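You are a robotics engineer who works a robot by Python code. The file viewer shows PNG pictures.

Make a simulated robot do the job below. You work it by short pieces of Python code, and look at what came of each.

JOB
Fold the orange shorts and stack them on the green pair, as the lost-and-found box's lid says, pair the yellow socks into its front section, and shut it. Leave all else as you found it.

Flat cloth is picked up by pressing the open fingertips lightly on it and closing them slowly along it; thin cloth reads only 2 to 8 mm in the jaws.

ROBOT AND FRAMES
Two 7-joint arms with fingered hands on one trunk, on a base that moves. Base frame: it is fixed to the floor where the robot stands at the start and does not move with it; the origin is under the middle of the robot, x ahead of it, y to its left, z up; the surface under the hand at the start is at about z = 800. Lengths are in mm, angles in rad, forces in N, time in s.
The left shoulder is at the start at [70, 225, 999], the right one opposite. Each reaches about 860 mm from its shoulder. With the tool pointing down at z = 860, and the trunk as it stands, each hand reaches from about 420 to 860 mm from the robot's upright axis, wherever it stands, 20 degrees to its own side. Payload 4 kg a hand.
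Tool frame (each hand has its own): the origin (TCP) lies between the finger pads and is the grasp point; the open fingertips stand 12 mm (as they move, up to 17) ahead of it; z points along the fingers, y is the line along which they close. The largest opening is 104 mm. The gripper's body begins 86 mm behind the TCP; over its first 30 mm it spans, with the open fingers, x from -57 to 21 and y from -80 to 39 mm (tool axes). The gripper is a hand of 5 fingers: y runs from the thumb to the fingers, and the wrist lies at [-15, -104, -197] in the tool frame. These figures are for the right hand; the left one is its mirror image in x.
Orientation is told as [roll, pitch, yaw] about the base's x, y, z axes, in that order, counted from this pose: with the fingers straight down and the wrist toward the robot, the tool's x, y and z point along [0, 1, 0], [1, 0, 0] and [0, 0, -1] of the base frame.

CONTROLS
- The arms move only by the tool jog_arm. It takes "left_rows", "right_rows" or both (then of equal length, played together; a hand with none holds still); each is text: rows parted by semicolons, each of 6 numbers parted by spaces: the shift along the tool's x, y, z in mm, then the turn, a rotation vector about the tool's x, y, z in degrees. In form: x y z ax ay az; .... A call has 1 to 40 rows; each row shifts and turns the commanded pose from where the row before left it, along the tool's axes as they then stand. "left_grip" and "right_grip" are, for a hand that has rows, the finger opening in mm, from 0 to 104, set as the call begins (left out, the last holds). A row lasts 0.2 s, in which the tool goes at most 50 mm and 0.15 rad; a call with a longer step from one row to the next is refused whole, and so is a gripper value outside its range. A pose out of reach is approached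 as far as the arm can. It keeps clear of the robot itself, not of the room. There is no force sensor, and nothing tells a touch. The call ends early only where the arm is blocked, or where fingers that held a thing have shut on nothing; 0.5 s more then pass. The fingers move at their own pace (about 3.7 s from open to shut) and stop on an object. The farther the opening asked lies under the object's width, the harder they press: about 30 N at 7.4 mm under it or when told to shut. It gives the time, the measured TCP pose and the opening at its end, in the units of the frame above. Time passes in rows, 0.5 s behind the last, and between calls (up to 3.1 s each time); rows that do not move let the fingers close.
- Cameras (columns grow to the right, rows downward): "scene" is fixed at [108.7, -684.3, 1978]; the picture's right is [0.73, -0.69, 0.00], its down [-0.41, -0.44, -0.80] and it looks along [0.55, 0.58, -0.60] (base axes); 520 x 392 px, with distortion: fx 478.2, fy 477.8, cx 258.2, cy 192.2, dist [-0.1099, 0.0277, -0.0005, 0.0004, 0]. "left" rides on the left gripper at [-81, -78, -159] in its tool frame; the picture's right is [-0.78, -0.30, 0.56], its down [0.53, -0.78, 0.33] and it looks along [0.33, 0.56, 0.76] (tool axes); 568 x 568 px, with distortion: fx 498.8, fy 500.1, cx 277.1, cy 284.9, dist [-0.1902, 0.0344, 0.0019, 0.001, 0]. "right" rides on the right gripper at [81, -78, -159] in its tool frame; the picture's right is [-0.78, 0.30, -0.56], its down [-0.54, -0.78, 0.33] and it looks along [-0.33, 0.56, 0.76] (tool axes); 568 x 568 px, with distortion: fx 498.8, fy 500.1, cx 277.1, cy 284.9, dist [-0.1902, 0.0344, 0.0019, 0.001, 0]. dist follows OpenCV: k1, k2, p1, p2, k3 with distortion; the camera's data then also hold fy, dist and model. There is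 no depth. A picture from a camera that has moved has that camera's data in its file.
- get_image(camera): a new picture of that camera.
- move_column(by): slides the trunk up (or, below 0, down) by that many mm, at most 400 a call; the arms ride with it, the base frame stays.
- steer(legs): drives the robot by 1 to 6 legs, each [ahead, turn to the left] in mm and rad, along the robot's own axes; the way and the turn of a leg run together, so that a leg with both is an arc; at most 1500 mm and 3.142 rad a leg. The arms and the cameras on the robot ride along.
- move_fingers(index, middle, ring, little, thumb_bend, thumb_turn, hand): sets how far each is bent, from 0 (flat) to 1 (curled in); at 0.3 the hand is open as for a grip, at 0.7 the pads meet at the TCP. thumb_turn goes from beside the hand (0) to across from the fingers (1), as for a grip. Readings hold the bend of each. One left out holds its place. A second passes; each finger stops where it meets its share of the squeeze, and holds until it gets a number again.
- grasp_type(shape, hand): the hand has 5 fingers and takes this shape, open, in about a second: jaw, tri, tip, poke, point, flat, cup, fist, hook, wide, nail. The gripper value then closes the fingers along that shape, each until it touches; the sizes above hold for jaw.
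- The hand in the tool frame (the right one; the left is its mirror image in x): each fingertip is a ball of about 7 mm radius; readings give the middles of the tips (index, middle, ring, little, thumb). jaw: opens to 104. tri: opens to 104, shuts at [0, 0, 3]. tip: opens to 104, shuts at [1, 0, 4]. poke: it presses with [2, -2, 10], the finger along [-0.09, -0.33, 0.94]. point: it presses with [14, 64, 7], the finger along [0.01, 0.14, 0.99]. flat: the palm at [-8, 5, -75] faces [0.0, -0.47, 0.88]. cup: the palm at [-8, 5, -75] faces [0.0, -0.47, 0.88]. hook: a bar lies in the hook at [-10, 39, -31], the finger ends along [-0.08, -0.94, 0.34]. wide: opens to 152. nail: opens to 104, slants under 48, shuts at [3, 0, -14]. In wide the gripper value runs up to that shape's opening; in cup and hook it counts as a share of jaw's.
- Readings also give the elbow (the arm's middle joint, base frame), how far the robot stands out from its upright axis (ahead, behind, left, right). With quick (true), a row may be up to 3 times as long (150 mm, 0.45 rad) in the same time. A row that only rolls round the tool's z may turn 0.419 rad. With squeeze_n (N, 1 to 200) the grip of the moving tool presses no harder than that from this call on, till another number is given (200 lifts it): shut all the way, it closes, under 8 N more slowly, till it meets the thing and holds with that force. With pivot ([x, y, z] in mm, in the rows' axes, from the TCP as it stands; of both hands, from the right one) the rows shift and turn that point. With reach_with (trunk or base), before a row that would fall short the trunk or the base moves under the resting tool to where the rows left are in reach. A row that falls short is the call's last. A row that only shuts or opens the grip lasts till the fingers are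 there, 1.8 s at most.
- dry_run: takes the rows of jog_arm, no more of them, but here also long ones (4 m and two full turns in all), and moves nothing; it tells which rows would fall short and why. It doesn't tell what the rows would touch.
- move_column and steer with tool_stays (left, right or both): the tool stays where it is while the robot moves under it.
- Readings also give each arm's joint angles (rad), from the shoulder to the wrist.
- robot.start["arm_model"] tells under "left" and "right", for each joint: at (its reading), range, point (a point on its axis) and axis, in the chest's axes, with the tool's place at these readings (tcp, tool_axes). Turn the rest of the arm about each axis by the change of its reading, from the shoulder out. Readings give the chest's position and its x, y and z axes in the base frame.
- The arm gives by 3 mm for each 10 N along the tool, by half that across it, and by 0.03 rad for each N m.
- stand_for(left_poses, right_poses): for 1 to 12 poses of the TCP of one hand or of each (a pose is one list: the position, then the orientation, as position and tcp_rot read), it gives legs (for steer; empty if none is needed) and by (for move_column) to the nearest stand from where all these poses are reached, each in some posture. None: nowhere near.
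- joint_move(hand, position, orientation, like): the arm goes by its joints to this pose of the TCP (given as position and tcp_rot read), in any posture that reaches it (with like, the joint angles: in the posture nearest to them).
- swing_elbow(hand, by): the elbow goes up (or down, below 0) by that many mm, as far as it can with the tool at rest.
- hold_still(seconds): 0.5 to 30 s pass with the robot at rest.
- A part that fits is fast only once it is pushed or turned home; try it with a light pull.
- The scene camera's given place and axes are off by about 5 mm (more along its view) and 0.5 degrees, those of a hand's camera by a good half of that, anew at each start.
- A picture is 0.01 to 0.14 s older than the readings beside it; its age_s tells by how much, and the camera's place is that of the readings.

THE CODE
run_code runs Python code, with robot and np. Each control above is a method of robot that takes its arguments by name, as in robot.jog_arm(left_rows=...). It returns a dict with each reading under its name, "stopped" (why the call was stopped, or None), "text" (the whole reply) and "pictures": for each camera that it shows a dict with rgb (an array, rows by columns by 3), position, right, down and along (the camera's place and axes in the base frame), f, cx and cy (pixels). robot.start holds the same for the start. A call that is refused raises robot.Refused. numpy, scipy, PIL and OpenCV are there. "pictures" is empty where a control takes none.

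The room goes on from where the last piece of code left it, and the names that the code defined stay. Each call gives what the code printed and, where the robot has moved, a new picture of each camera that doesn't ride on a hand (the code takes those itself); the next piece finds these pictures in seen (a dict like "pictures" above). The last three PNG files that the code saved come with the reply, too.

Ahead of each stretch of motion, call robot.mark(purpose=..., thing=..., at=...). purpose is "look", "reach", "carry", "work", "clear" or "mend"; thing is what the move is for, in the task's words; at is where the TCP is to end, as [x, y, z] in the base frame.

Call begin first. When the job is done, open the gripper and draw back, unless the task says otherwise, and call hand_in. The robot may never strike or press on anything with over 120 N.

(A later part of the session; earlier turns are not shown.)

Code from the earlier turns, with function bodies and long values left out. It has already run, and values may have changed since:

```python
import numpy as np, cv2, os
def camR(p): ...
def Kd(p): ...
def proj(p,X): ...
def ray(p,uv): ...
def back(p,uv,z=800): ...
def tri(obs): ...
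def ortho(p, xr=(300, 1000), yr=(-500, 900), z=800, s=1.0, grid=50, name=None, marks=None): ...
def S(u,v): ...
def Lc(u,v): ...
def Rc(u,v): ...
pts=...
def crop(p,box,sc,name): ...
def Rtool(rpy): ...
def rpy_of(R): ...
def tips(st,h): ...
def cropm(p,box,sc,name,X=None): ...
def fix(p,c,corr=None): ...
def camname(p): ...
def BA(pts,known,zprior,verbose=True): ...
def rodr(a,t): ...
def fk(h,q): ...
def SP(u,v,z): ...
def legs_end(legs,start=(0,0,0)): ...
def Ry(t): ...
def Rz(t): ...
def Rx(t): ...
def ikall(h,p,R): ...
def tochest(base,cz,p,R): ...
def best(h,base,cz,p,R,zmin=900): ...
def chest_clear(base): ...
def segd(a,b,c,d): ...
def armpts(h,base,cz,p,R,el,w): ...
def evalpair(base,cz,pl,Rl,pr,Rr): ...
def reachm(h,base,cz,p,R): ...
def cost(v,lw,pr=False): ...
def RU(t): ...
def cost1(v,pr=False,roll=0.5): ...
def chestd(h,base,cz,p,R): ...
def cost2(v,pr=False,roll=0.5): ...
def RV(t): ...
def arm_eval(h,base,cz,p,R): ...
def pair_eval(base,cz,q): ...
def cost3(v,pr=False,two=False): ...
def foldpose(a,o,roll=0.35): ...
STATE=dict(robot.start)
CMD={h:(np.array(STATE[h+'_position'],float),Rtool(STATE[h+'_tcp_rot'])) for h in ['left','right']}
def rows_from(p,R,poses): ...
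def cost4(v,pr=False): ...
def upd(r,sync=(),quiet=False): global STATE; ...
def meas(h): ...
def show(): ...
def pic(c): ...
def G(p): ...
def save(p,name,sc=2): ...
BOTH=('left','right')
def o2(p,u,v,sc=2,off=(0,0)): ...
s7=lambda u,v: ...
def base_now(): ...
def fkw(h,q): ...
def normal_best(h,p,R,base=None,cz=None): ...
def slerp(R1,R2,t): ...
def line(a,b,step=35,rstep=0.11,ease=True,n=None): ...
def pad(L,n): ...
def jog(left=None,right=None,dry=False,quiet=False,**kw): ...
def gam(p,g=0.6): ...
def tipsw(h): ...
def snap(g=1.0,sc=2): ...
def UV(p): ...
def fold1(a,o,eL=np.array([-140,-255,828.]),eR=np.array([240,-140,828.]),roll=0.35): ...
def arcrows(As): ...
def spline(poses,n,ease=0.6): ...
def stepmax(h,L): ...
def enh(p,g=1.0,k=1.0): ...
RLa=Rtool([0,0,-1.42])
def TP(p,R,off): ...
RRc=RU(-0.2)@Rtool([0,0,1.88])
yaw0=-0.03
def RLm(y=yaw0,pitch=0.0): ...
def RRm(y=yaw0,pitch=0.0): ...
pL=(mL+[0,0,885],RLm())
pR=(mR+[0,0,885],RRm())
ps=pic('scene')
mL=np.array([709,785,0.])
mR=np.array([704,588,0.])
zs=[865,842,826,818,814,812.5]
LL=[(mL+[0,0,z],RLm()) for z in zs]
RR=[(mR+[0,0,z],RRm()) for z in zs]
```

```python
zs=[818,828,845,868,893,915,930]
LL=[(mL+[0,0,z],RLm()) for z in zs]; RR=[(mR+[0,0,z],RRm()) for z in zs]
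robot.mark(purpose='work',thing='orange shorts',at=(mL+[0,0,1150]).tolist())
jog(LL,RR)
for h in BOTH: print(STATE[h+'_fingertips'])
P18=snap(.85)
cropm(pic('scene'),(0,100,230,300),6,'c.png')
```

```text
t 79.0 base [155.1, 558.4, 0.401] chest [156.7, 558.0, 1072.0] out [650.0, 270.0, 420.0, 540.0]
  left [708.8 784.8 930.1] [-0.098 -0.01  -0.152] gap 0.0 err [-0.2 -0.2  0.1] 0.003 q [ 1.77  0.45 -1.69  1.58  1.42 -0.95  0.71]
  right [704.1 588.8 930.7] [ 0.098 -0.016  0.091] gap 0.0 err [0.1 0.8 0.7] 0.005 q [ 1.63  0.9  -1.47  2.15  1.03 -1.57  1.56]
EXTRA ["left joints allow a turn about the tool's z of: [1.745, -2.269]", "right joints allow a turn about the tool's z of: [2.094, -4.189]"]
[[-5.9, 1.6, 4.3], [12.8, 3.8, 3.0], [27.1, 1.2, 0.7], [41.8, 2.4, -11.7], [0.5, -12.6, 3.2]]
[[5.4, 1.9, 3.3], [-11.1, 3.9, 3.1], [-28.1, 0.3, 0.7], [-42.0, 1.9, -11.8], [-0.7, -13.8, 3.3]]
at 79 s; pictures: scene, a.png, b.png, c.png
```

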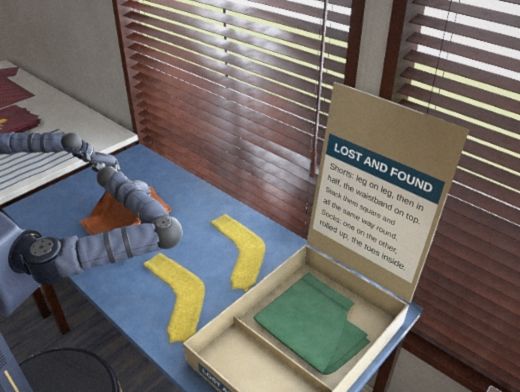

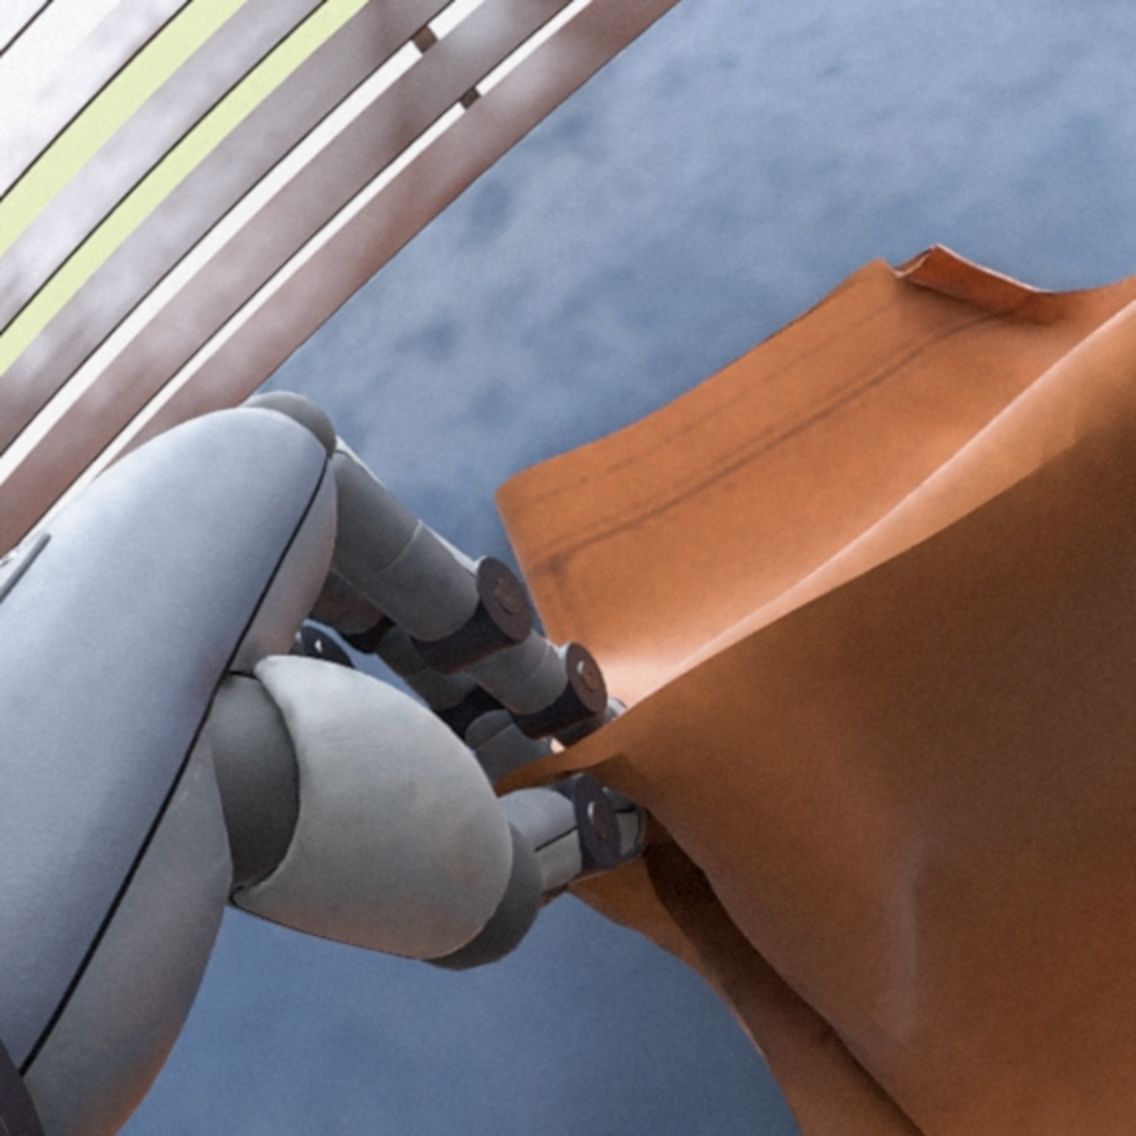

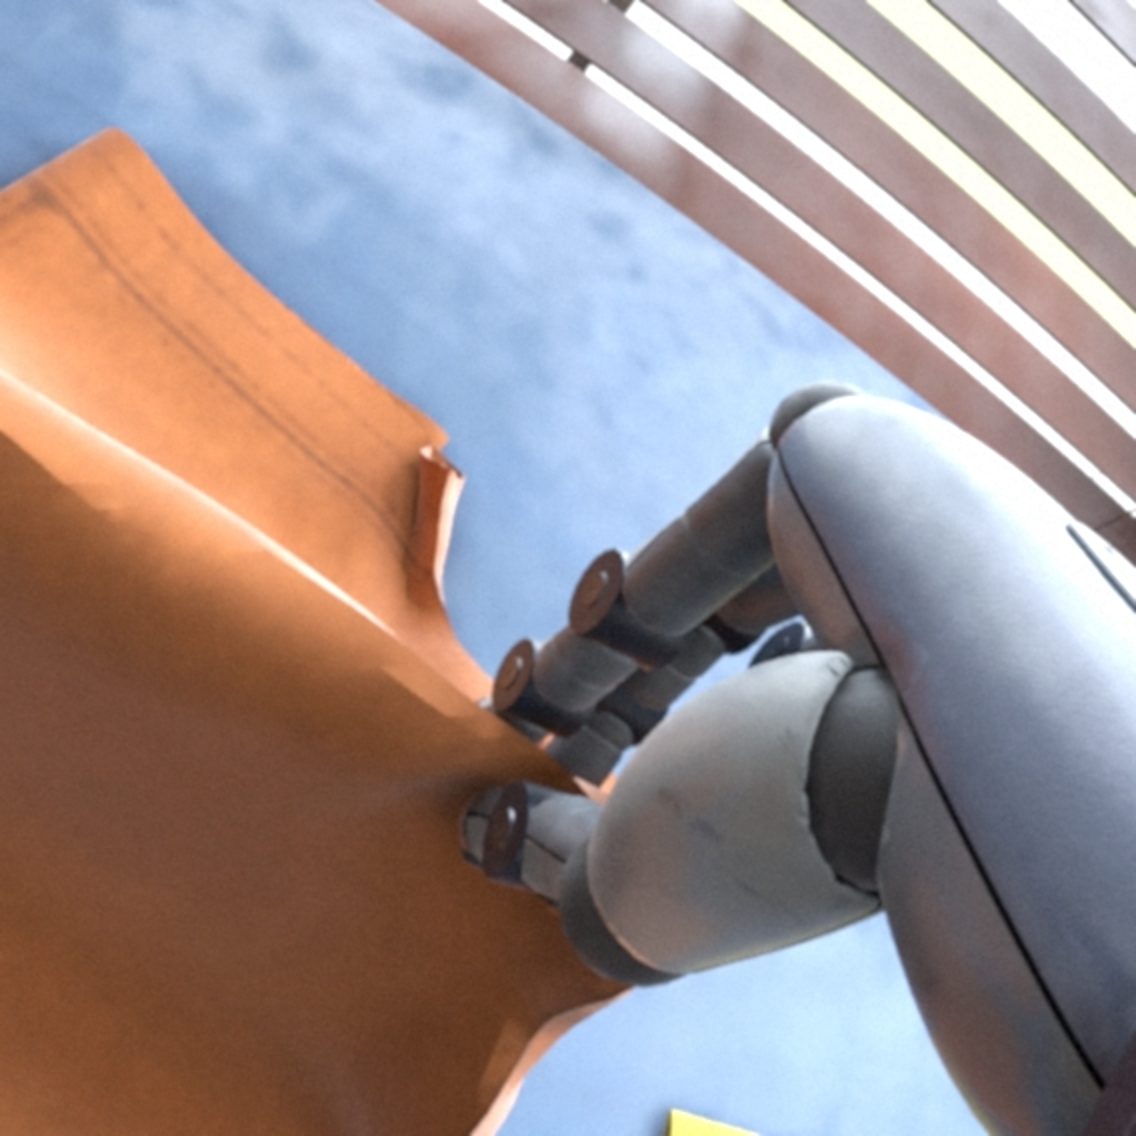

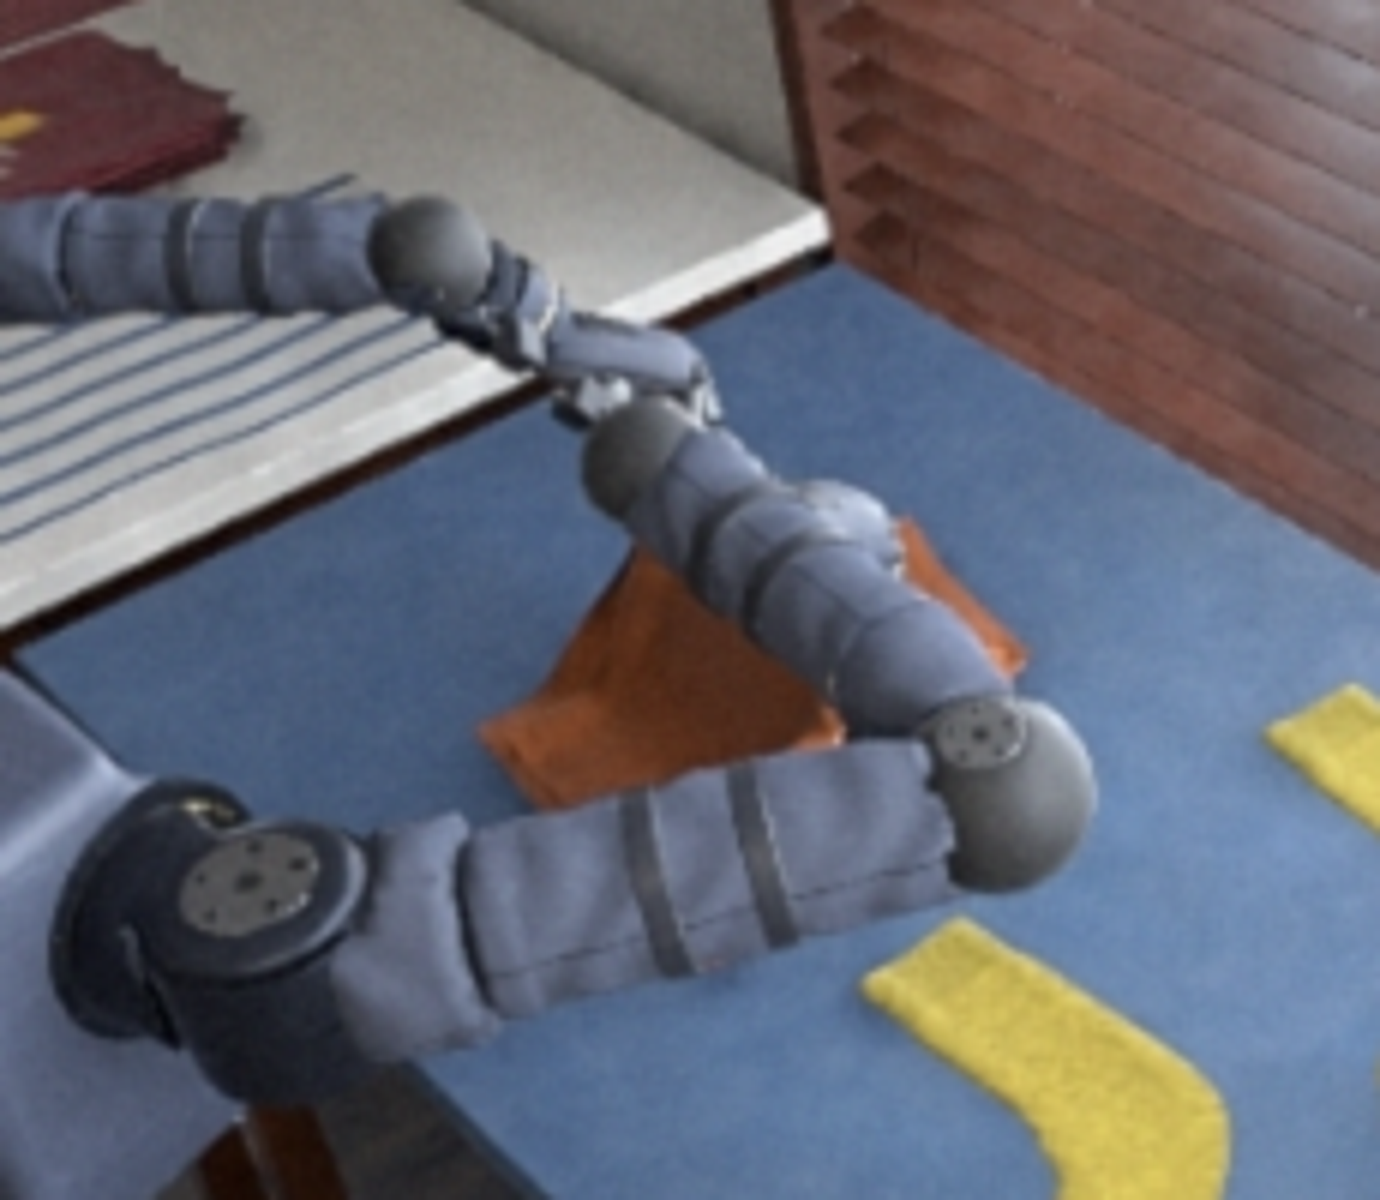

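```python
HW=98.5
def pairpose(c,psi,pitch=0.0):
    c=np.array(c,float); d=Rz(psi)@np.array([0,HW,0])
    return (c+d,RLm(psi,pitch)),(c-d,RRm(psi,pitch))
def pairpath(keys,n,ease=.6):
    from scipy.interpolate import PchipInterpolator
    K=np.array(keys,float); seg=np.linalg.norm(np.diff(K*[1,1,1,250,250],axis=0),axis=1); s=np.r_[0,np.cumsum(seg)]
    f=PchipInterpolator(s,K); t=np.arange(1,n+1)/n; t=((1-ease)*t+ease*t*t*(3-2*t))*s[-1]
    Q=[pairpose(k[:3],k[3],k[4]) for k in f(t)]
    return [q[0] for q in Q],[q[1] for q in Q]
for stand in [(200,80,-0.2),(200,40,-0.15),(205,100,-0.25),(205,0,-0.1)]:
    print(stand,[np.round(pair_eval(np.array(stand),1072,[*pairpose(c,0.05,pt)[0],*pairpose(c,0.05,pt)[1]])[:2],2).tolist() for c,pt in [([985,-125,1140],.3),([992,-125,1040],.3),([880,-133,940],.4),([765,-140,845],.45)]])
b,cz=base_now(); c1=np.r_[b[:2]+600*np.array([np.cos(b[2]-.05),np.sin(b[2]-.05)]),1150]
LL,RR=pairpath([[706.5,686.5,930,yaw0,0],[706.5,686.5,1040,yaw0+.02,0.02],[*c1,b[2]+0.05,0.2]],13)
print(c1,stepmax('left',LL),stepmax('right',RR))
r=jog(LL,RR,dry=True)
if 'short' not in r['text']:
    robot.mark(purpose='carry',thing='orange shorts',at=LL[-1][0].tolist())
    jog(LL,RR); P19=snap(.85)
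    cropm(pic('scene'),(0,60,230,260),6,'c.png')
```

```text
(200, 80, -0.2) [[0.06, -0.23], [0.21, -0.1], [0.72, 0.79], [0.5, 0.63]]
(200, 40, -0.15) [[0.1, -0.12], [0.25, 0.02], [0.76, 0.92], [0.52, 0.54]]
(205, 100, -0.25) [[0.1, -0.3], [0.25, -0.17], [0.72, 0.71], [0.48, 0.69]]
(205, 0, -0.1) [[0.15, 0.01], [0.3, 0.15], [0.81, 0.89], [0.49, 0.45]]
[ 720.72633248  762.6320998  1150.        ] (25, np.float64(0.085)) (25, np.float64(0.085))
every row is in reach
t 83.0 base [155.1, 558.4, 0.401] chest [157.0, 558.2, 1071.6] out [650.0, 270.0, 440.0, 490.0]
  left [ 677.8  850.7 1149.8] [-0.073 -0.209  0.323] gap 0.0 err [-0.3 -0.7 -0.2] 0.004 q [ 2.2   0.52 -1.64  1.62  1.42 -1.29  1.1 ]
  right [ 763.4  674.4 1150.2] [ 0.079 -0.213  0.565] gap 0.0 err [0.  0.5 0.2] 0.006 q [ 1.9   0.66 -1.25  1.62  1.29 -1.43  0.82]
EXTRA ["left joints allow a turn about the tool's z of: [2.269, -1.92]", "right joints allow a turn about the tool's z of: [2.094, -1.92]"]
at 85 s; pictures: scene, a.png, b.png, c.png
```

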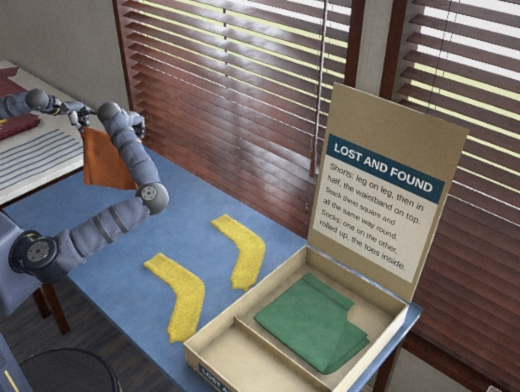

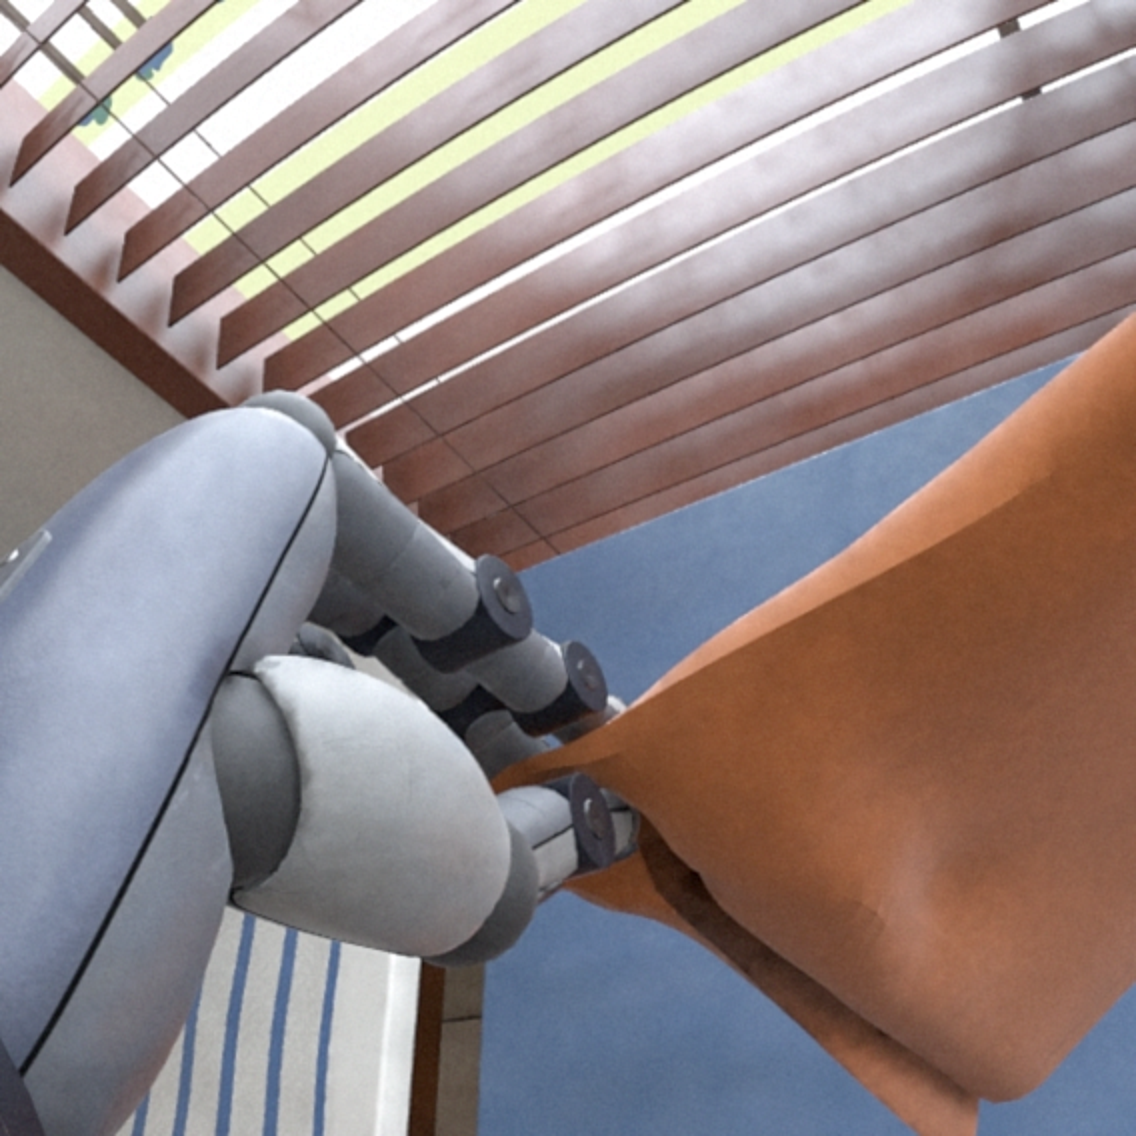

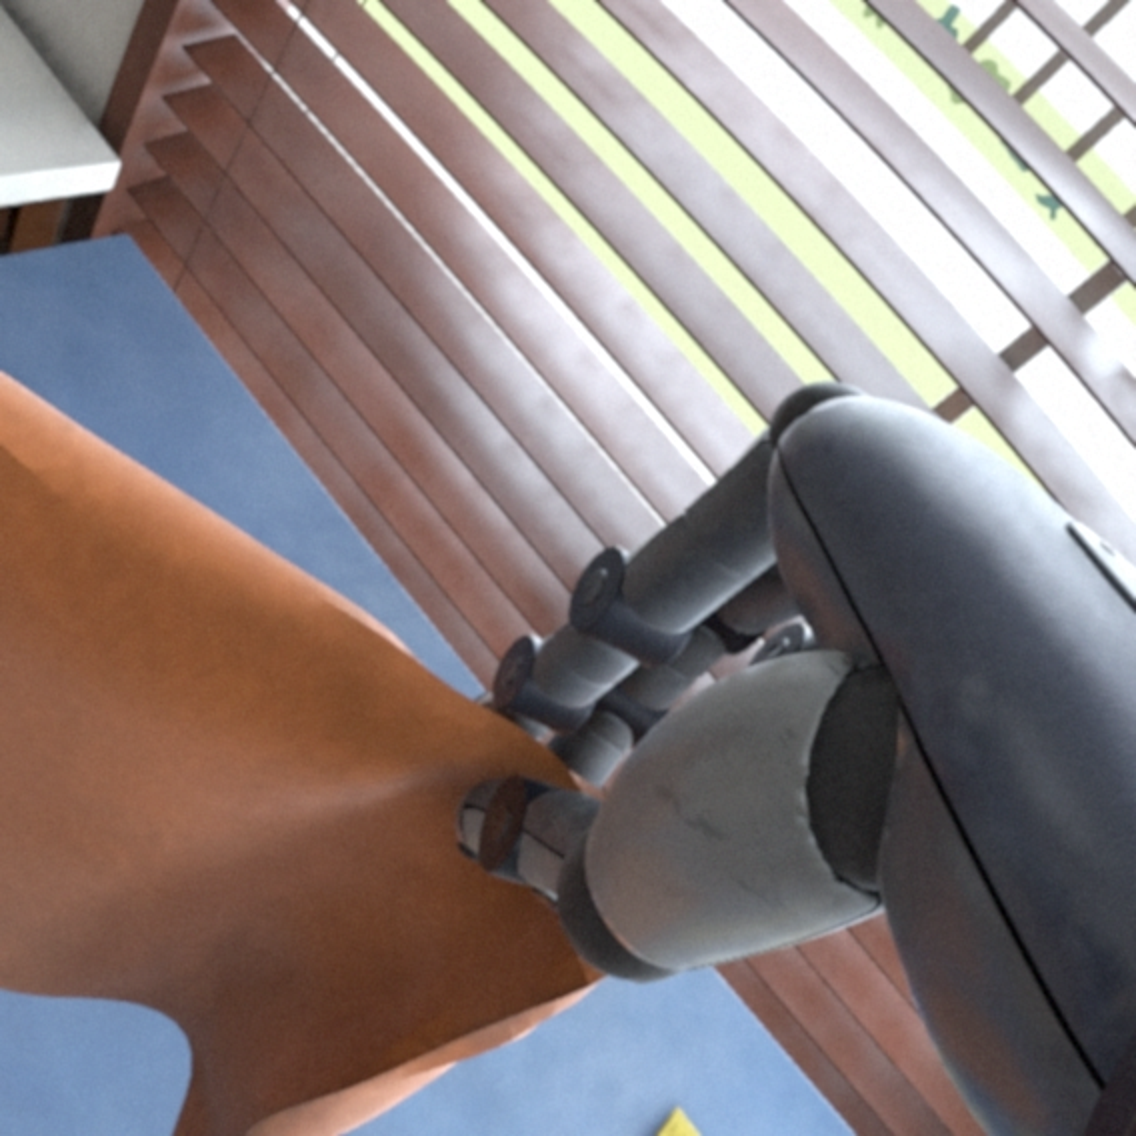

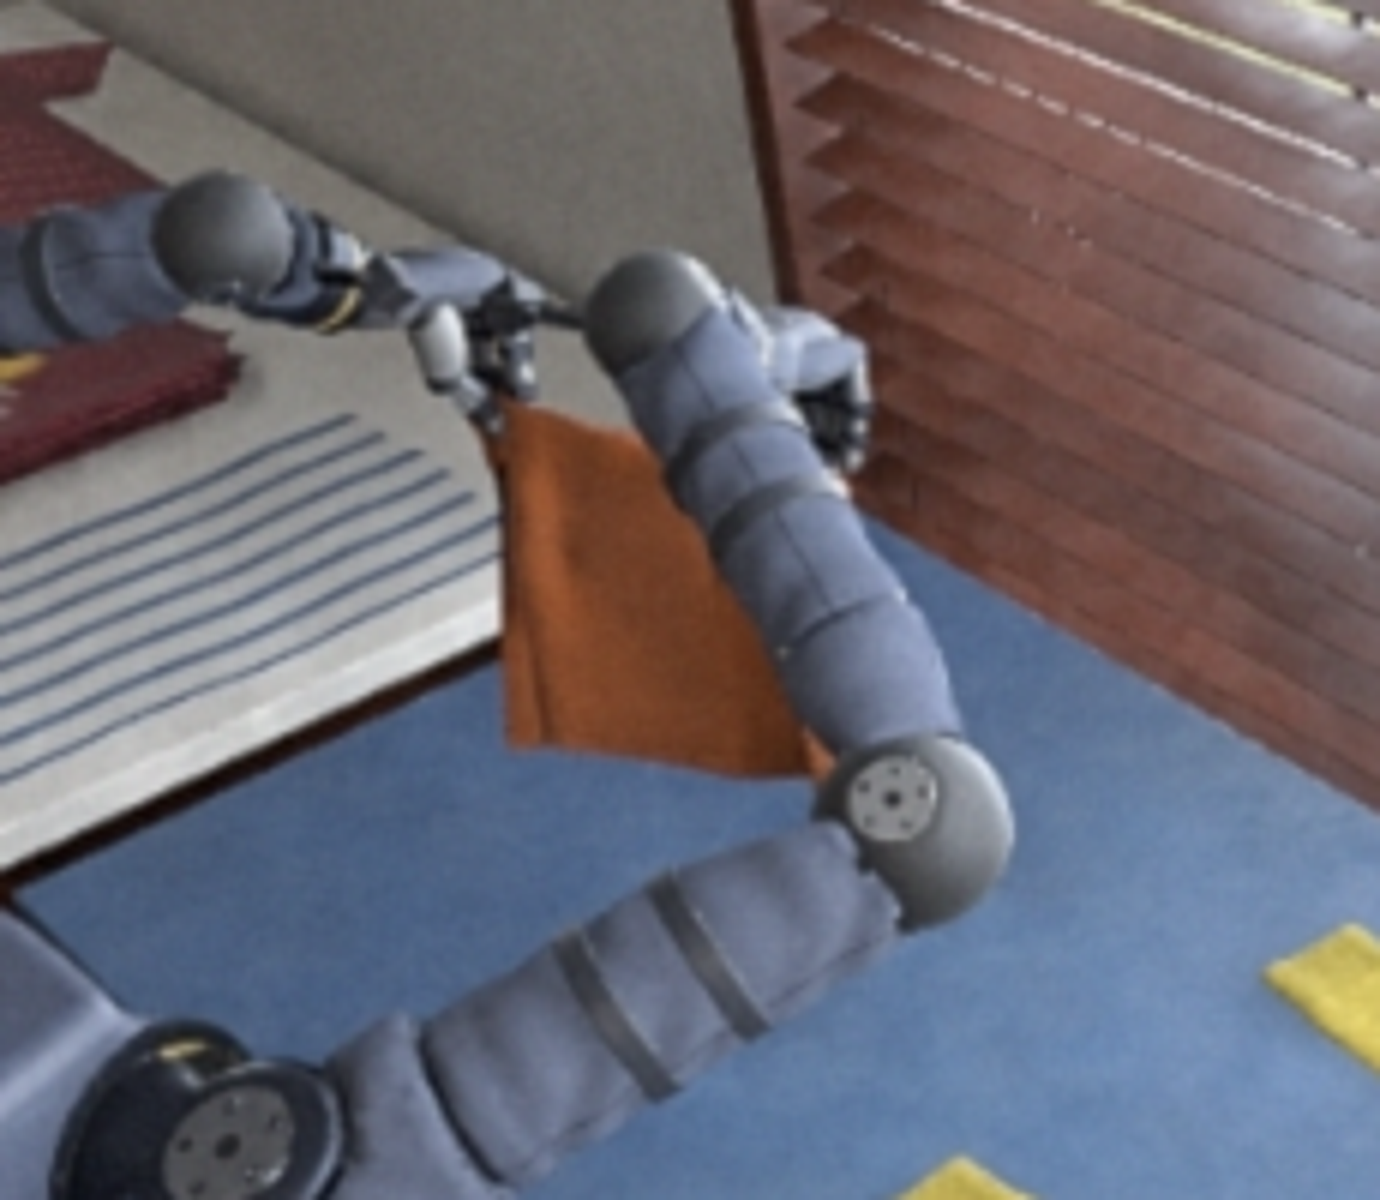

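```python
def legs_to(tx,ty,th,backward=False):
    b,_=base_now(); d=np.array([tx,ty])-b[:2]; D=float(np.linalg.norm(d)); a=np.arctan2(d[1],d[0])+(np.pi if backward else 0)
    wr=lambda x:float((x+np.pi)%(2*np.pi)-np.pi)
    return [[0,wr(a-b[2])],[-D if backward else D,0],[0,wr(th-a)]]
lg=legs_to(212,30,-0.15,True); print(lg)
robot.mark(purpose='carry',thing='orange shorts',at=[990,-30,1050])
r=upd(robot.steer(legs=lg),BOTH)
P20=snap(.85)
ps=pic('scene'); cropm(ps,(130,130,440,392),4,'c.png')
```

```text
[[0, 1.276512286315862], [-531.0557786146386, 0], [0, -1.8245496483433958]]
t 96.3 base [220.7, 38.9, -0.176] chest [220.1, 40.1, 1071.6] out [640.0, 270.0, 440.0, 490.0]
  left [ 816.6    4.  1149.9] [-0.073 -0.211 -0.25 ] gap 0.0 err [0. 0. 0.] 0.0 q [ 2.2   0.52 -1.64  1.62  1.41 -1.3   1.1 ]
  right [ 792.5 -189.9 1150.4] [ 0.073 -0.211 -0.007] gap 0.0 err [0. 0. 0.] 0.0 q [ 1.9   0.65 -1.25  1.62  1.29 -1.44  0.82]
at 98 s; pictures: scene, a.png, b.png, c.png
```

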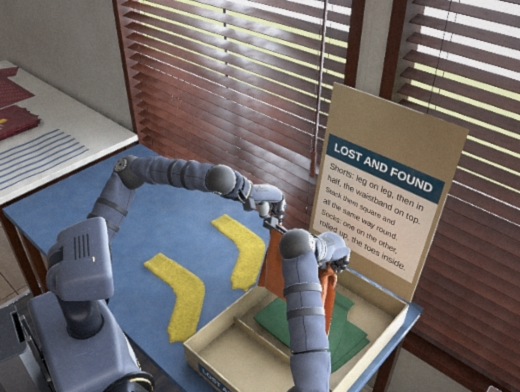

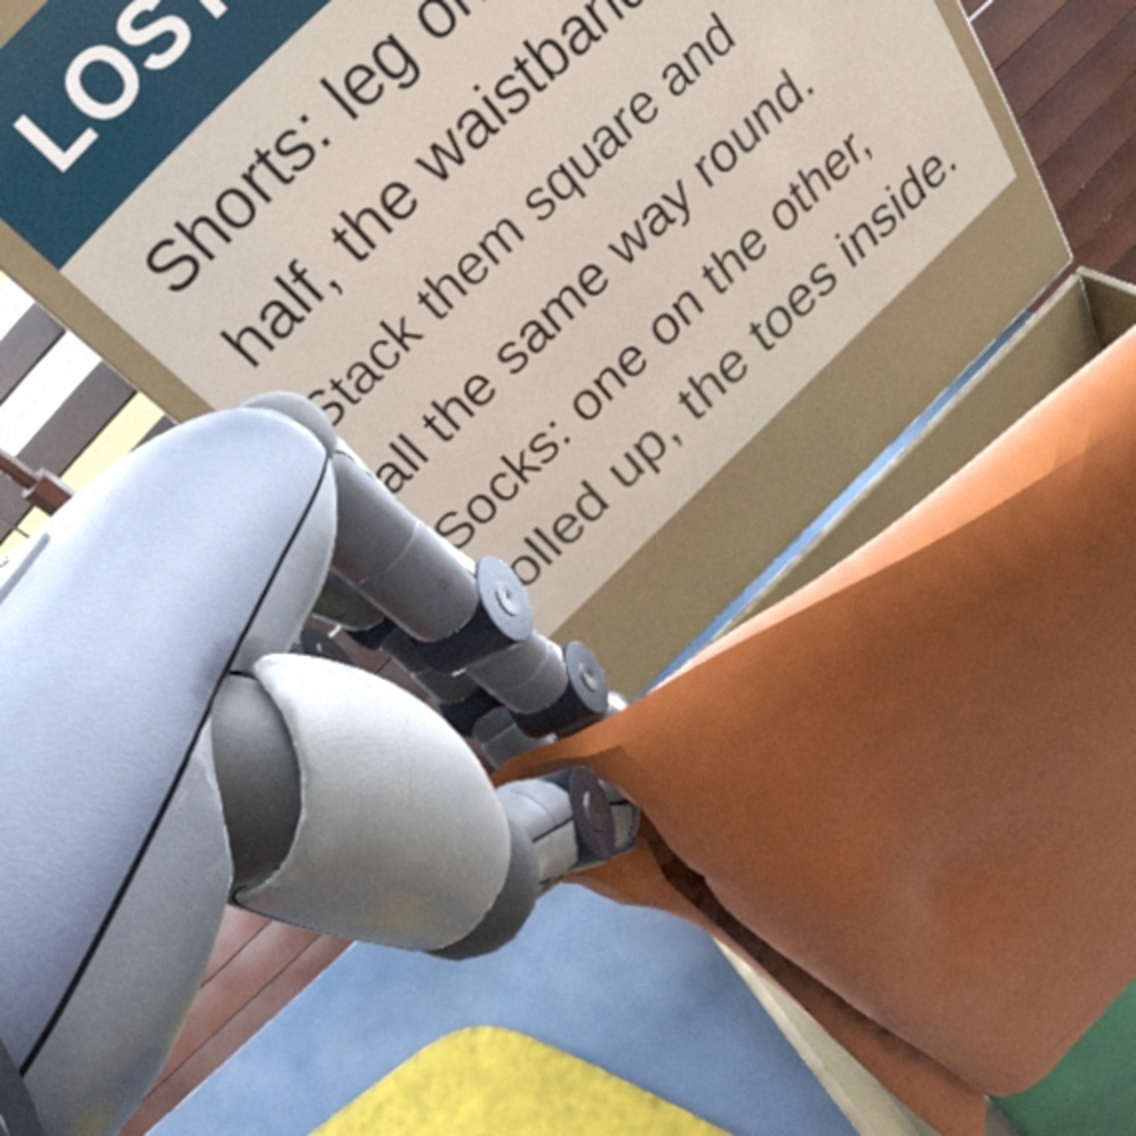

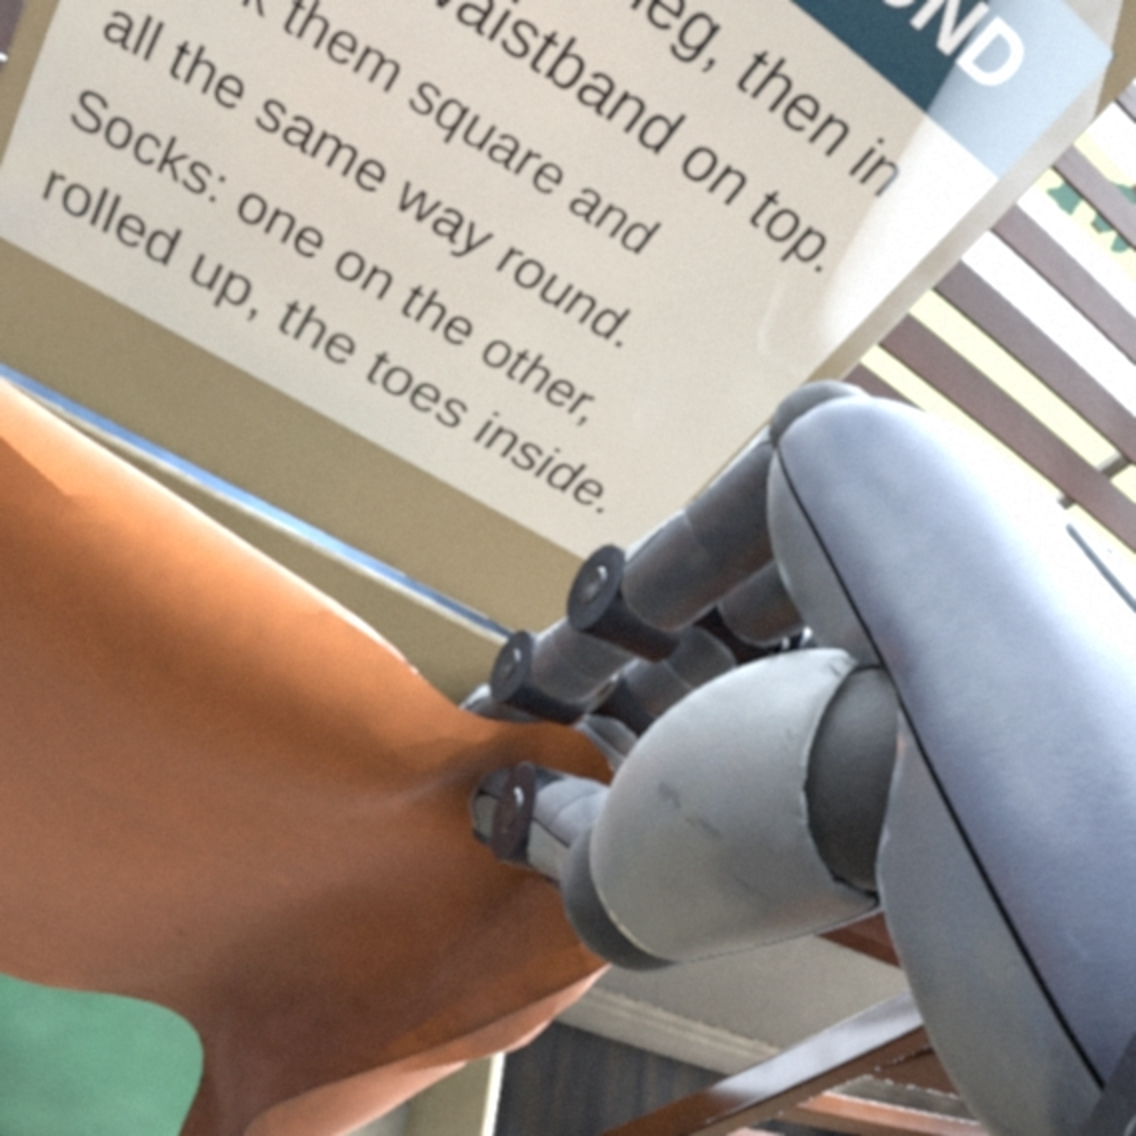

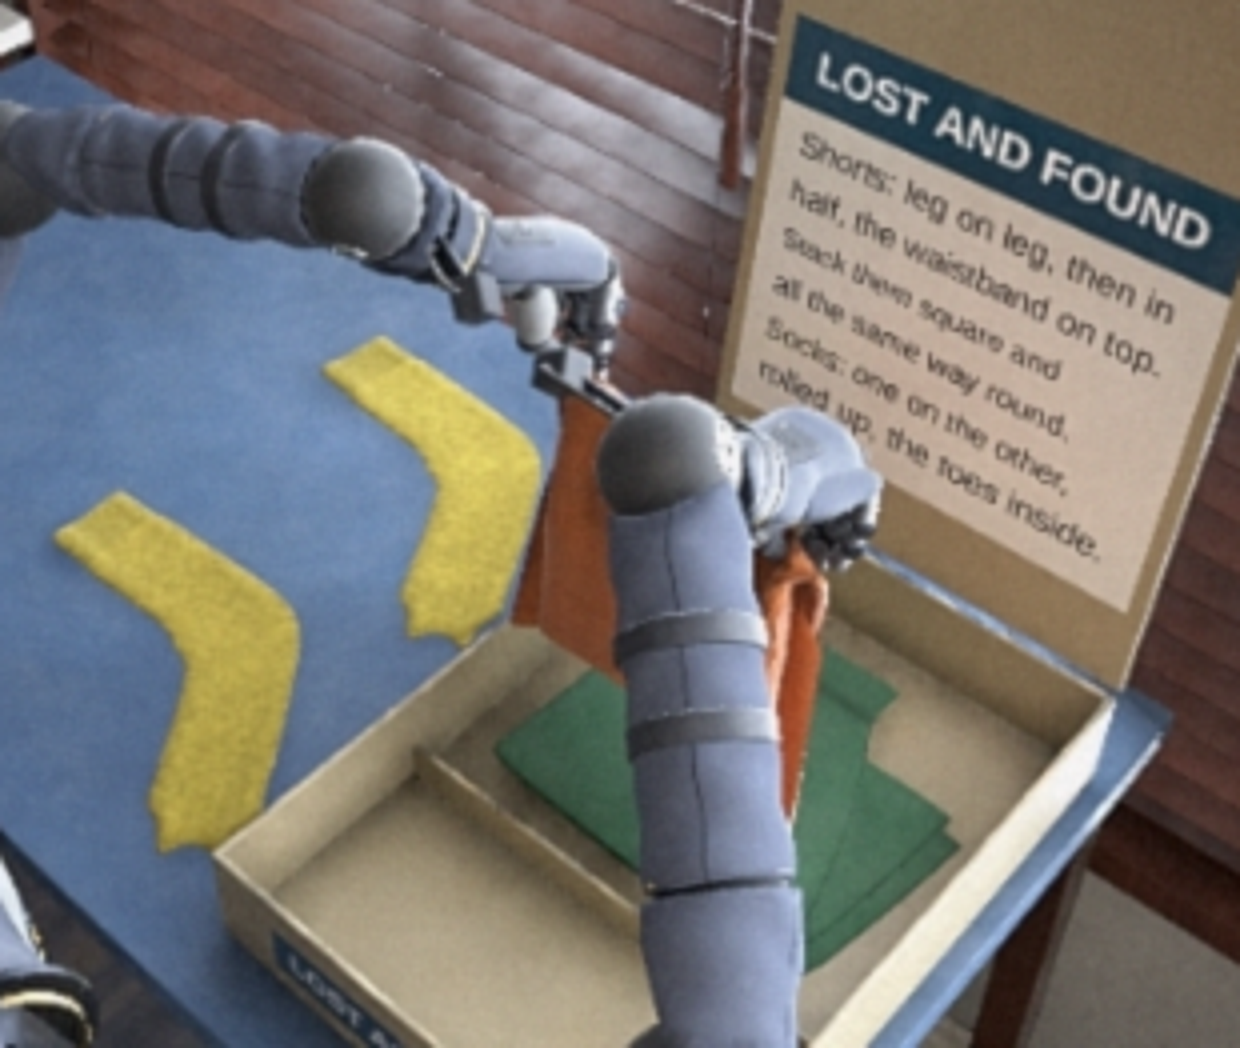

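```python
s4=lambda u,v:o2(G(ps),u,v,4,(130,130))
print('top inner hem',tri([s4(541,627),o2(G(P20['left']),1005,1098)]))
print('label br',tri([s4(1126,611),o2(G(P20['left']),1015,178)]))
print('band bl',tri([s4(783,96),o2(G(P20['left']),62,268)]))
print('band br',tri([s4(1229,294),o2(G(P20['right']),996,177)]))
print('rim fr',tri([s4(1114,700),o2(G(P20['left']),1080,269)]))
for h in BOTH: print(STATE[h+'_fingertips'])
v=ray(G(ps),[s4(512,625)[1],s4(790,818)[1]])
for z in [920,935,950]: print(z,back(G(ps),[s4(512,625)[1],s4(790,818)[1]],z).round())
```

```text
top inner hem (array([765.6,  -5.5, 939.4]), [0.9, 0.9])
label br (array([1067.4, -299.6,  963.3]), [0.9, 0.9])
band bl (array([1068.1,   56.2, 1233.3]), [1.7, 1.7])
band br (array([1100.3, -295.3, 1232.5]), [1.2, 1.2])
rim fr (array([1056.3, -314.8,  889.1]), [0.3, 0.3])
[[-6.6, 2.3, 3.7], [11.1, 6.6, 4.4], [28.5, -0.3, 0.8], [41.8, 2.4, -11.7], [0.7, -10.8, 2.2]]
[[7.3, 5.6, 5.6], [-14.2, 5.1, 4.4], [-27.6, 0.8, -0.2], [-42.0, 1.9, -11.8], [-1.1, -9.0, 2.2]]
920 [[ 764.   23.  920.]
 [ 783. -232.  920.]]
935 [[ 755.   13.  935.]
 [ 773. -238.  935.]]
950 [[ 746.    3.  950.]
 [ 764. -244.  950.]]
at 98 s; pictures: none, as the robot has not moved
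```

```python
cN=(CMD['left'][0]+CMD['right'][0])/2; dN=CMD['left'][0]-CMD['right'][0]; psiN=np.arctan2(-dN[0],dN[1]); print(cN,psiN,np.linalg.norm(dN))
way=[(812,-94,1148,psiN+.015,.21),(832,-98,1143,psiN+.05,.24),(862,-103,1133,psiN+.09,.28),(898,-109,1119,psiN+.13,.33),(935,-114,1102,0.04,.37),(968,-117,1084,.05,.41),(994,-119,1067,.05,.43),(1009,-119,1052,.05,.44),
(1002,-119,1039,.05,.44),(975,-120,1026,.05,.44),(942,-122,1007,.05,.44),(910,-124,983,.05,.44),(880,-125,957,.05,.44),(852,-127,931,.05,.44),(826,-128,906,.05,.44),(803,-129,885,.05,.44),(784,-130,869,.05,.44),(770,-131,858,.05,.44),(762,-131,853,.05,.44)]
Q=[pairpose(w[:3],w[3],w[4]) for w in way]; LL=[q[0] for q in Q]; RR=[q[1] for q in Q]
print(stepmax('left',LL),stepmax('right',RR))
for i in [6,7,8,18]: print(np.round(pair_eval(*base_now(),[*LL[i],*RR[i]]),2),LL[i][0].round(),RR[i][0].round())
r=jog(LL,RR,dry=True)
```

```text
[ 804.55  -92.95 1150.15] -0.12365671496749703 195.39260477305686
(40, np.float64(0.064)) (44, np.float64(0.064))
[ 0.51  0.21 -0.28  1.28] [ 989.  -21. 1067.] [ 999. -217. 1067.]
[ 0.45  0.15 -0.28  1.28] [1004.  -21. 1052.] [1014. -217. 1052.]
[ 0.51  0.21 -0.28  1.3 ] [ 997.  -21. 1039.] [1007. -217. 1039.]
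[ 0.44  0.47 -0.28  0.87] [757. -33. 853.] [ 767. -229.  853.]
every row is in reach
at 98 s; pictures: scene
```

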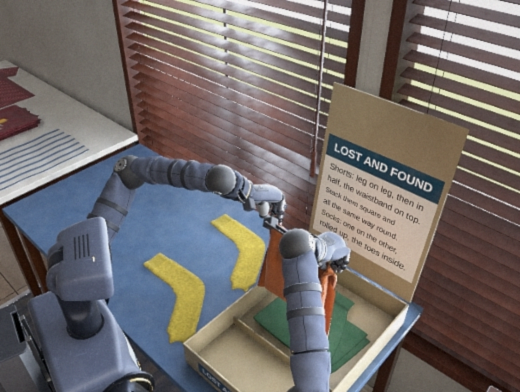

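```python
robot.mark(purpose='carry',thing='orange shorts',at=LL[-1][0].tolist())
jog(LL,RR); P21=snap(.85)
ps=pic('scene'); cropm(ps,(180,180,440,392),5,'c.png')
```

```text
t 102.1 base [220.7, 38.9, -0.175] chest [219.7, 39.7, 1071.9] out [620.0, 270.0, 380.0, 570.0]
  left [756.9 -32.7 854.1] [-0.044 -0.449 -0.077] gap 0.0 err [-0.2 -0.1  1.1] 0.005 q [ 1.72  0.32 -2.01  2.07  0.46 -1.57  2.08]
  right [ 767.2 -229.1  854. ] [ 0.045 -0.45   0.185] gap 0.0 err [0.3 0.3 1. ] 0.004 q [ 1.08  1.04 -1.27  2.05  0.49 -0.72  1.  ]
EXTRA ["left joints allow a turn about the tool's z of: [4.363, -1.222]", "right joints allow a turn about the tool's z of: [2.269, -0.349]"]
at 102 s; pictures: scene, a.png, b.png, c.png
```

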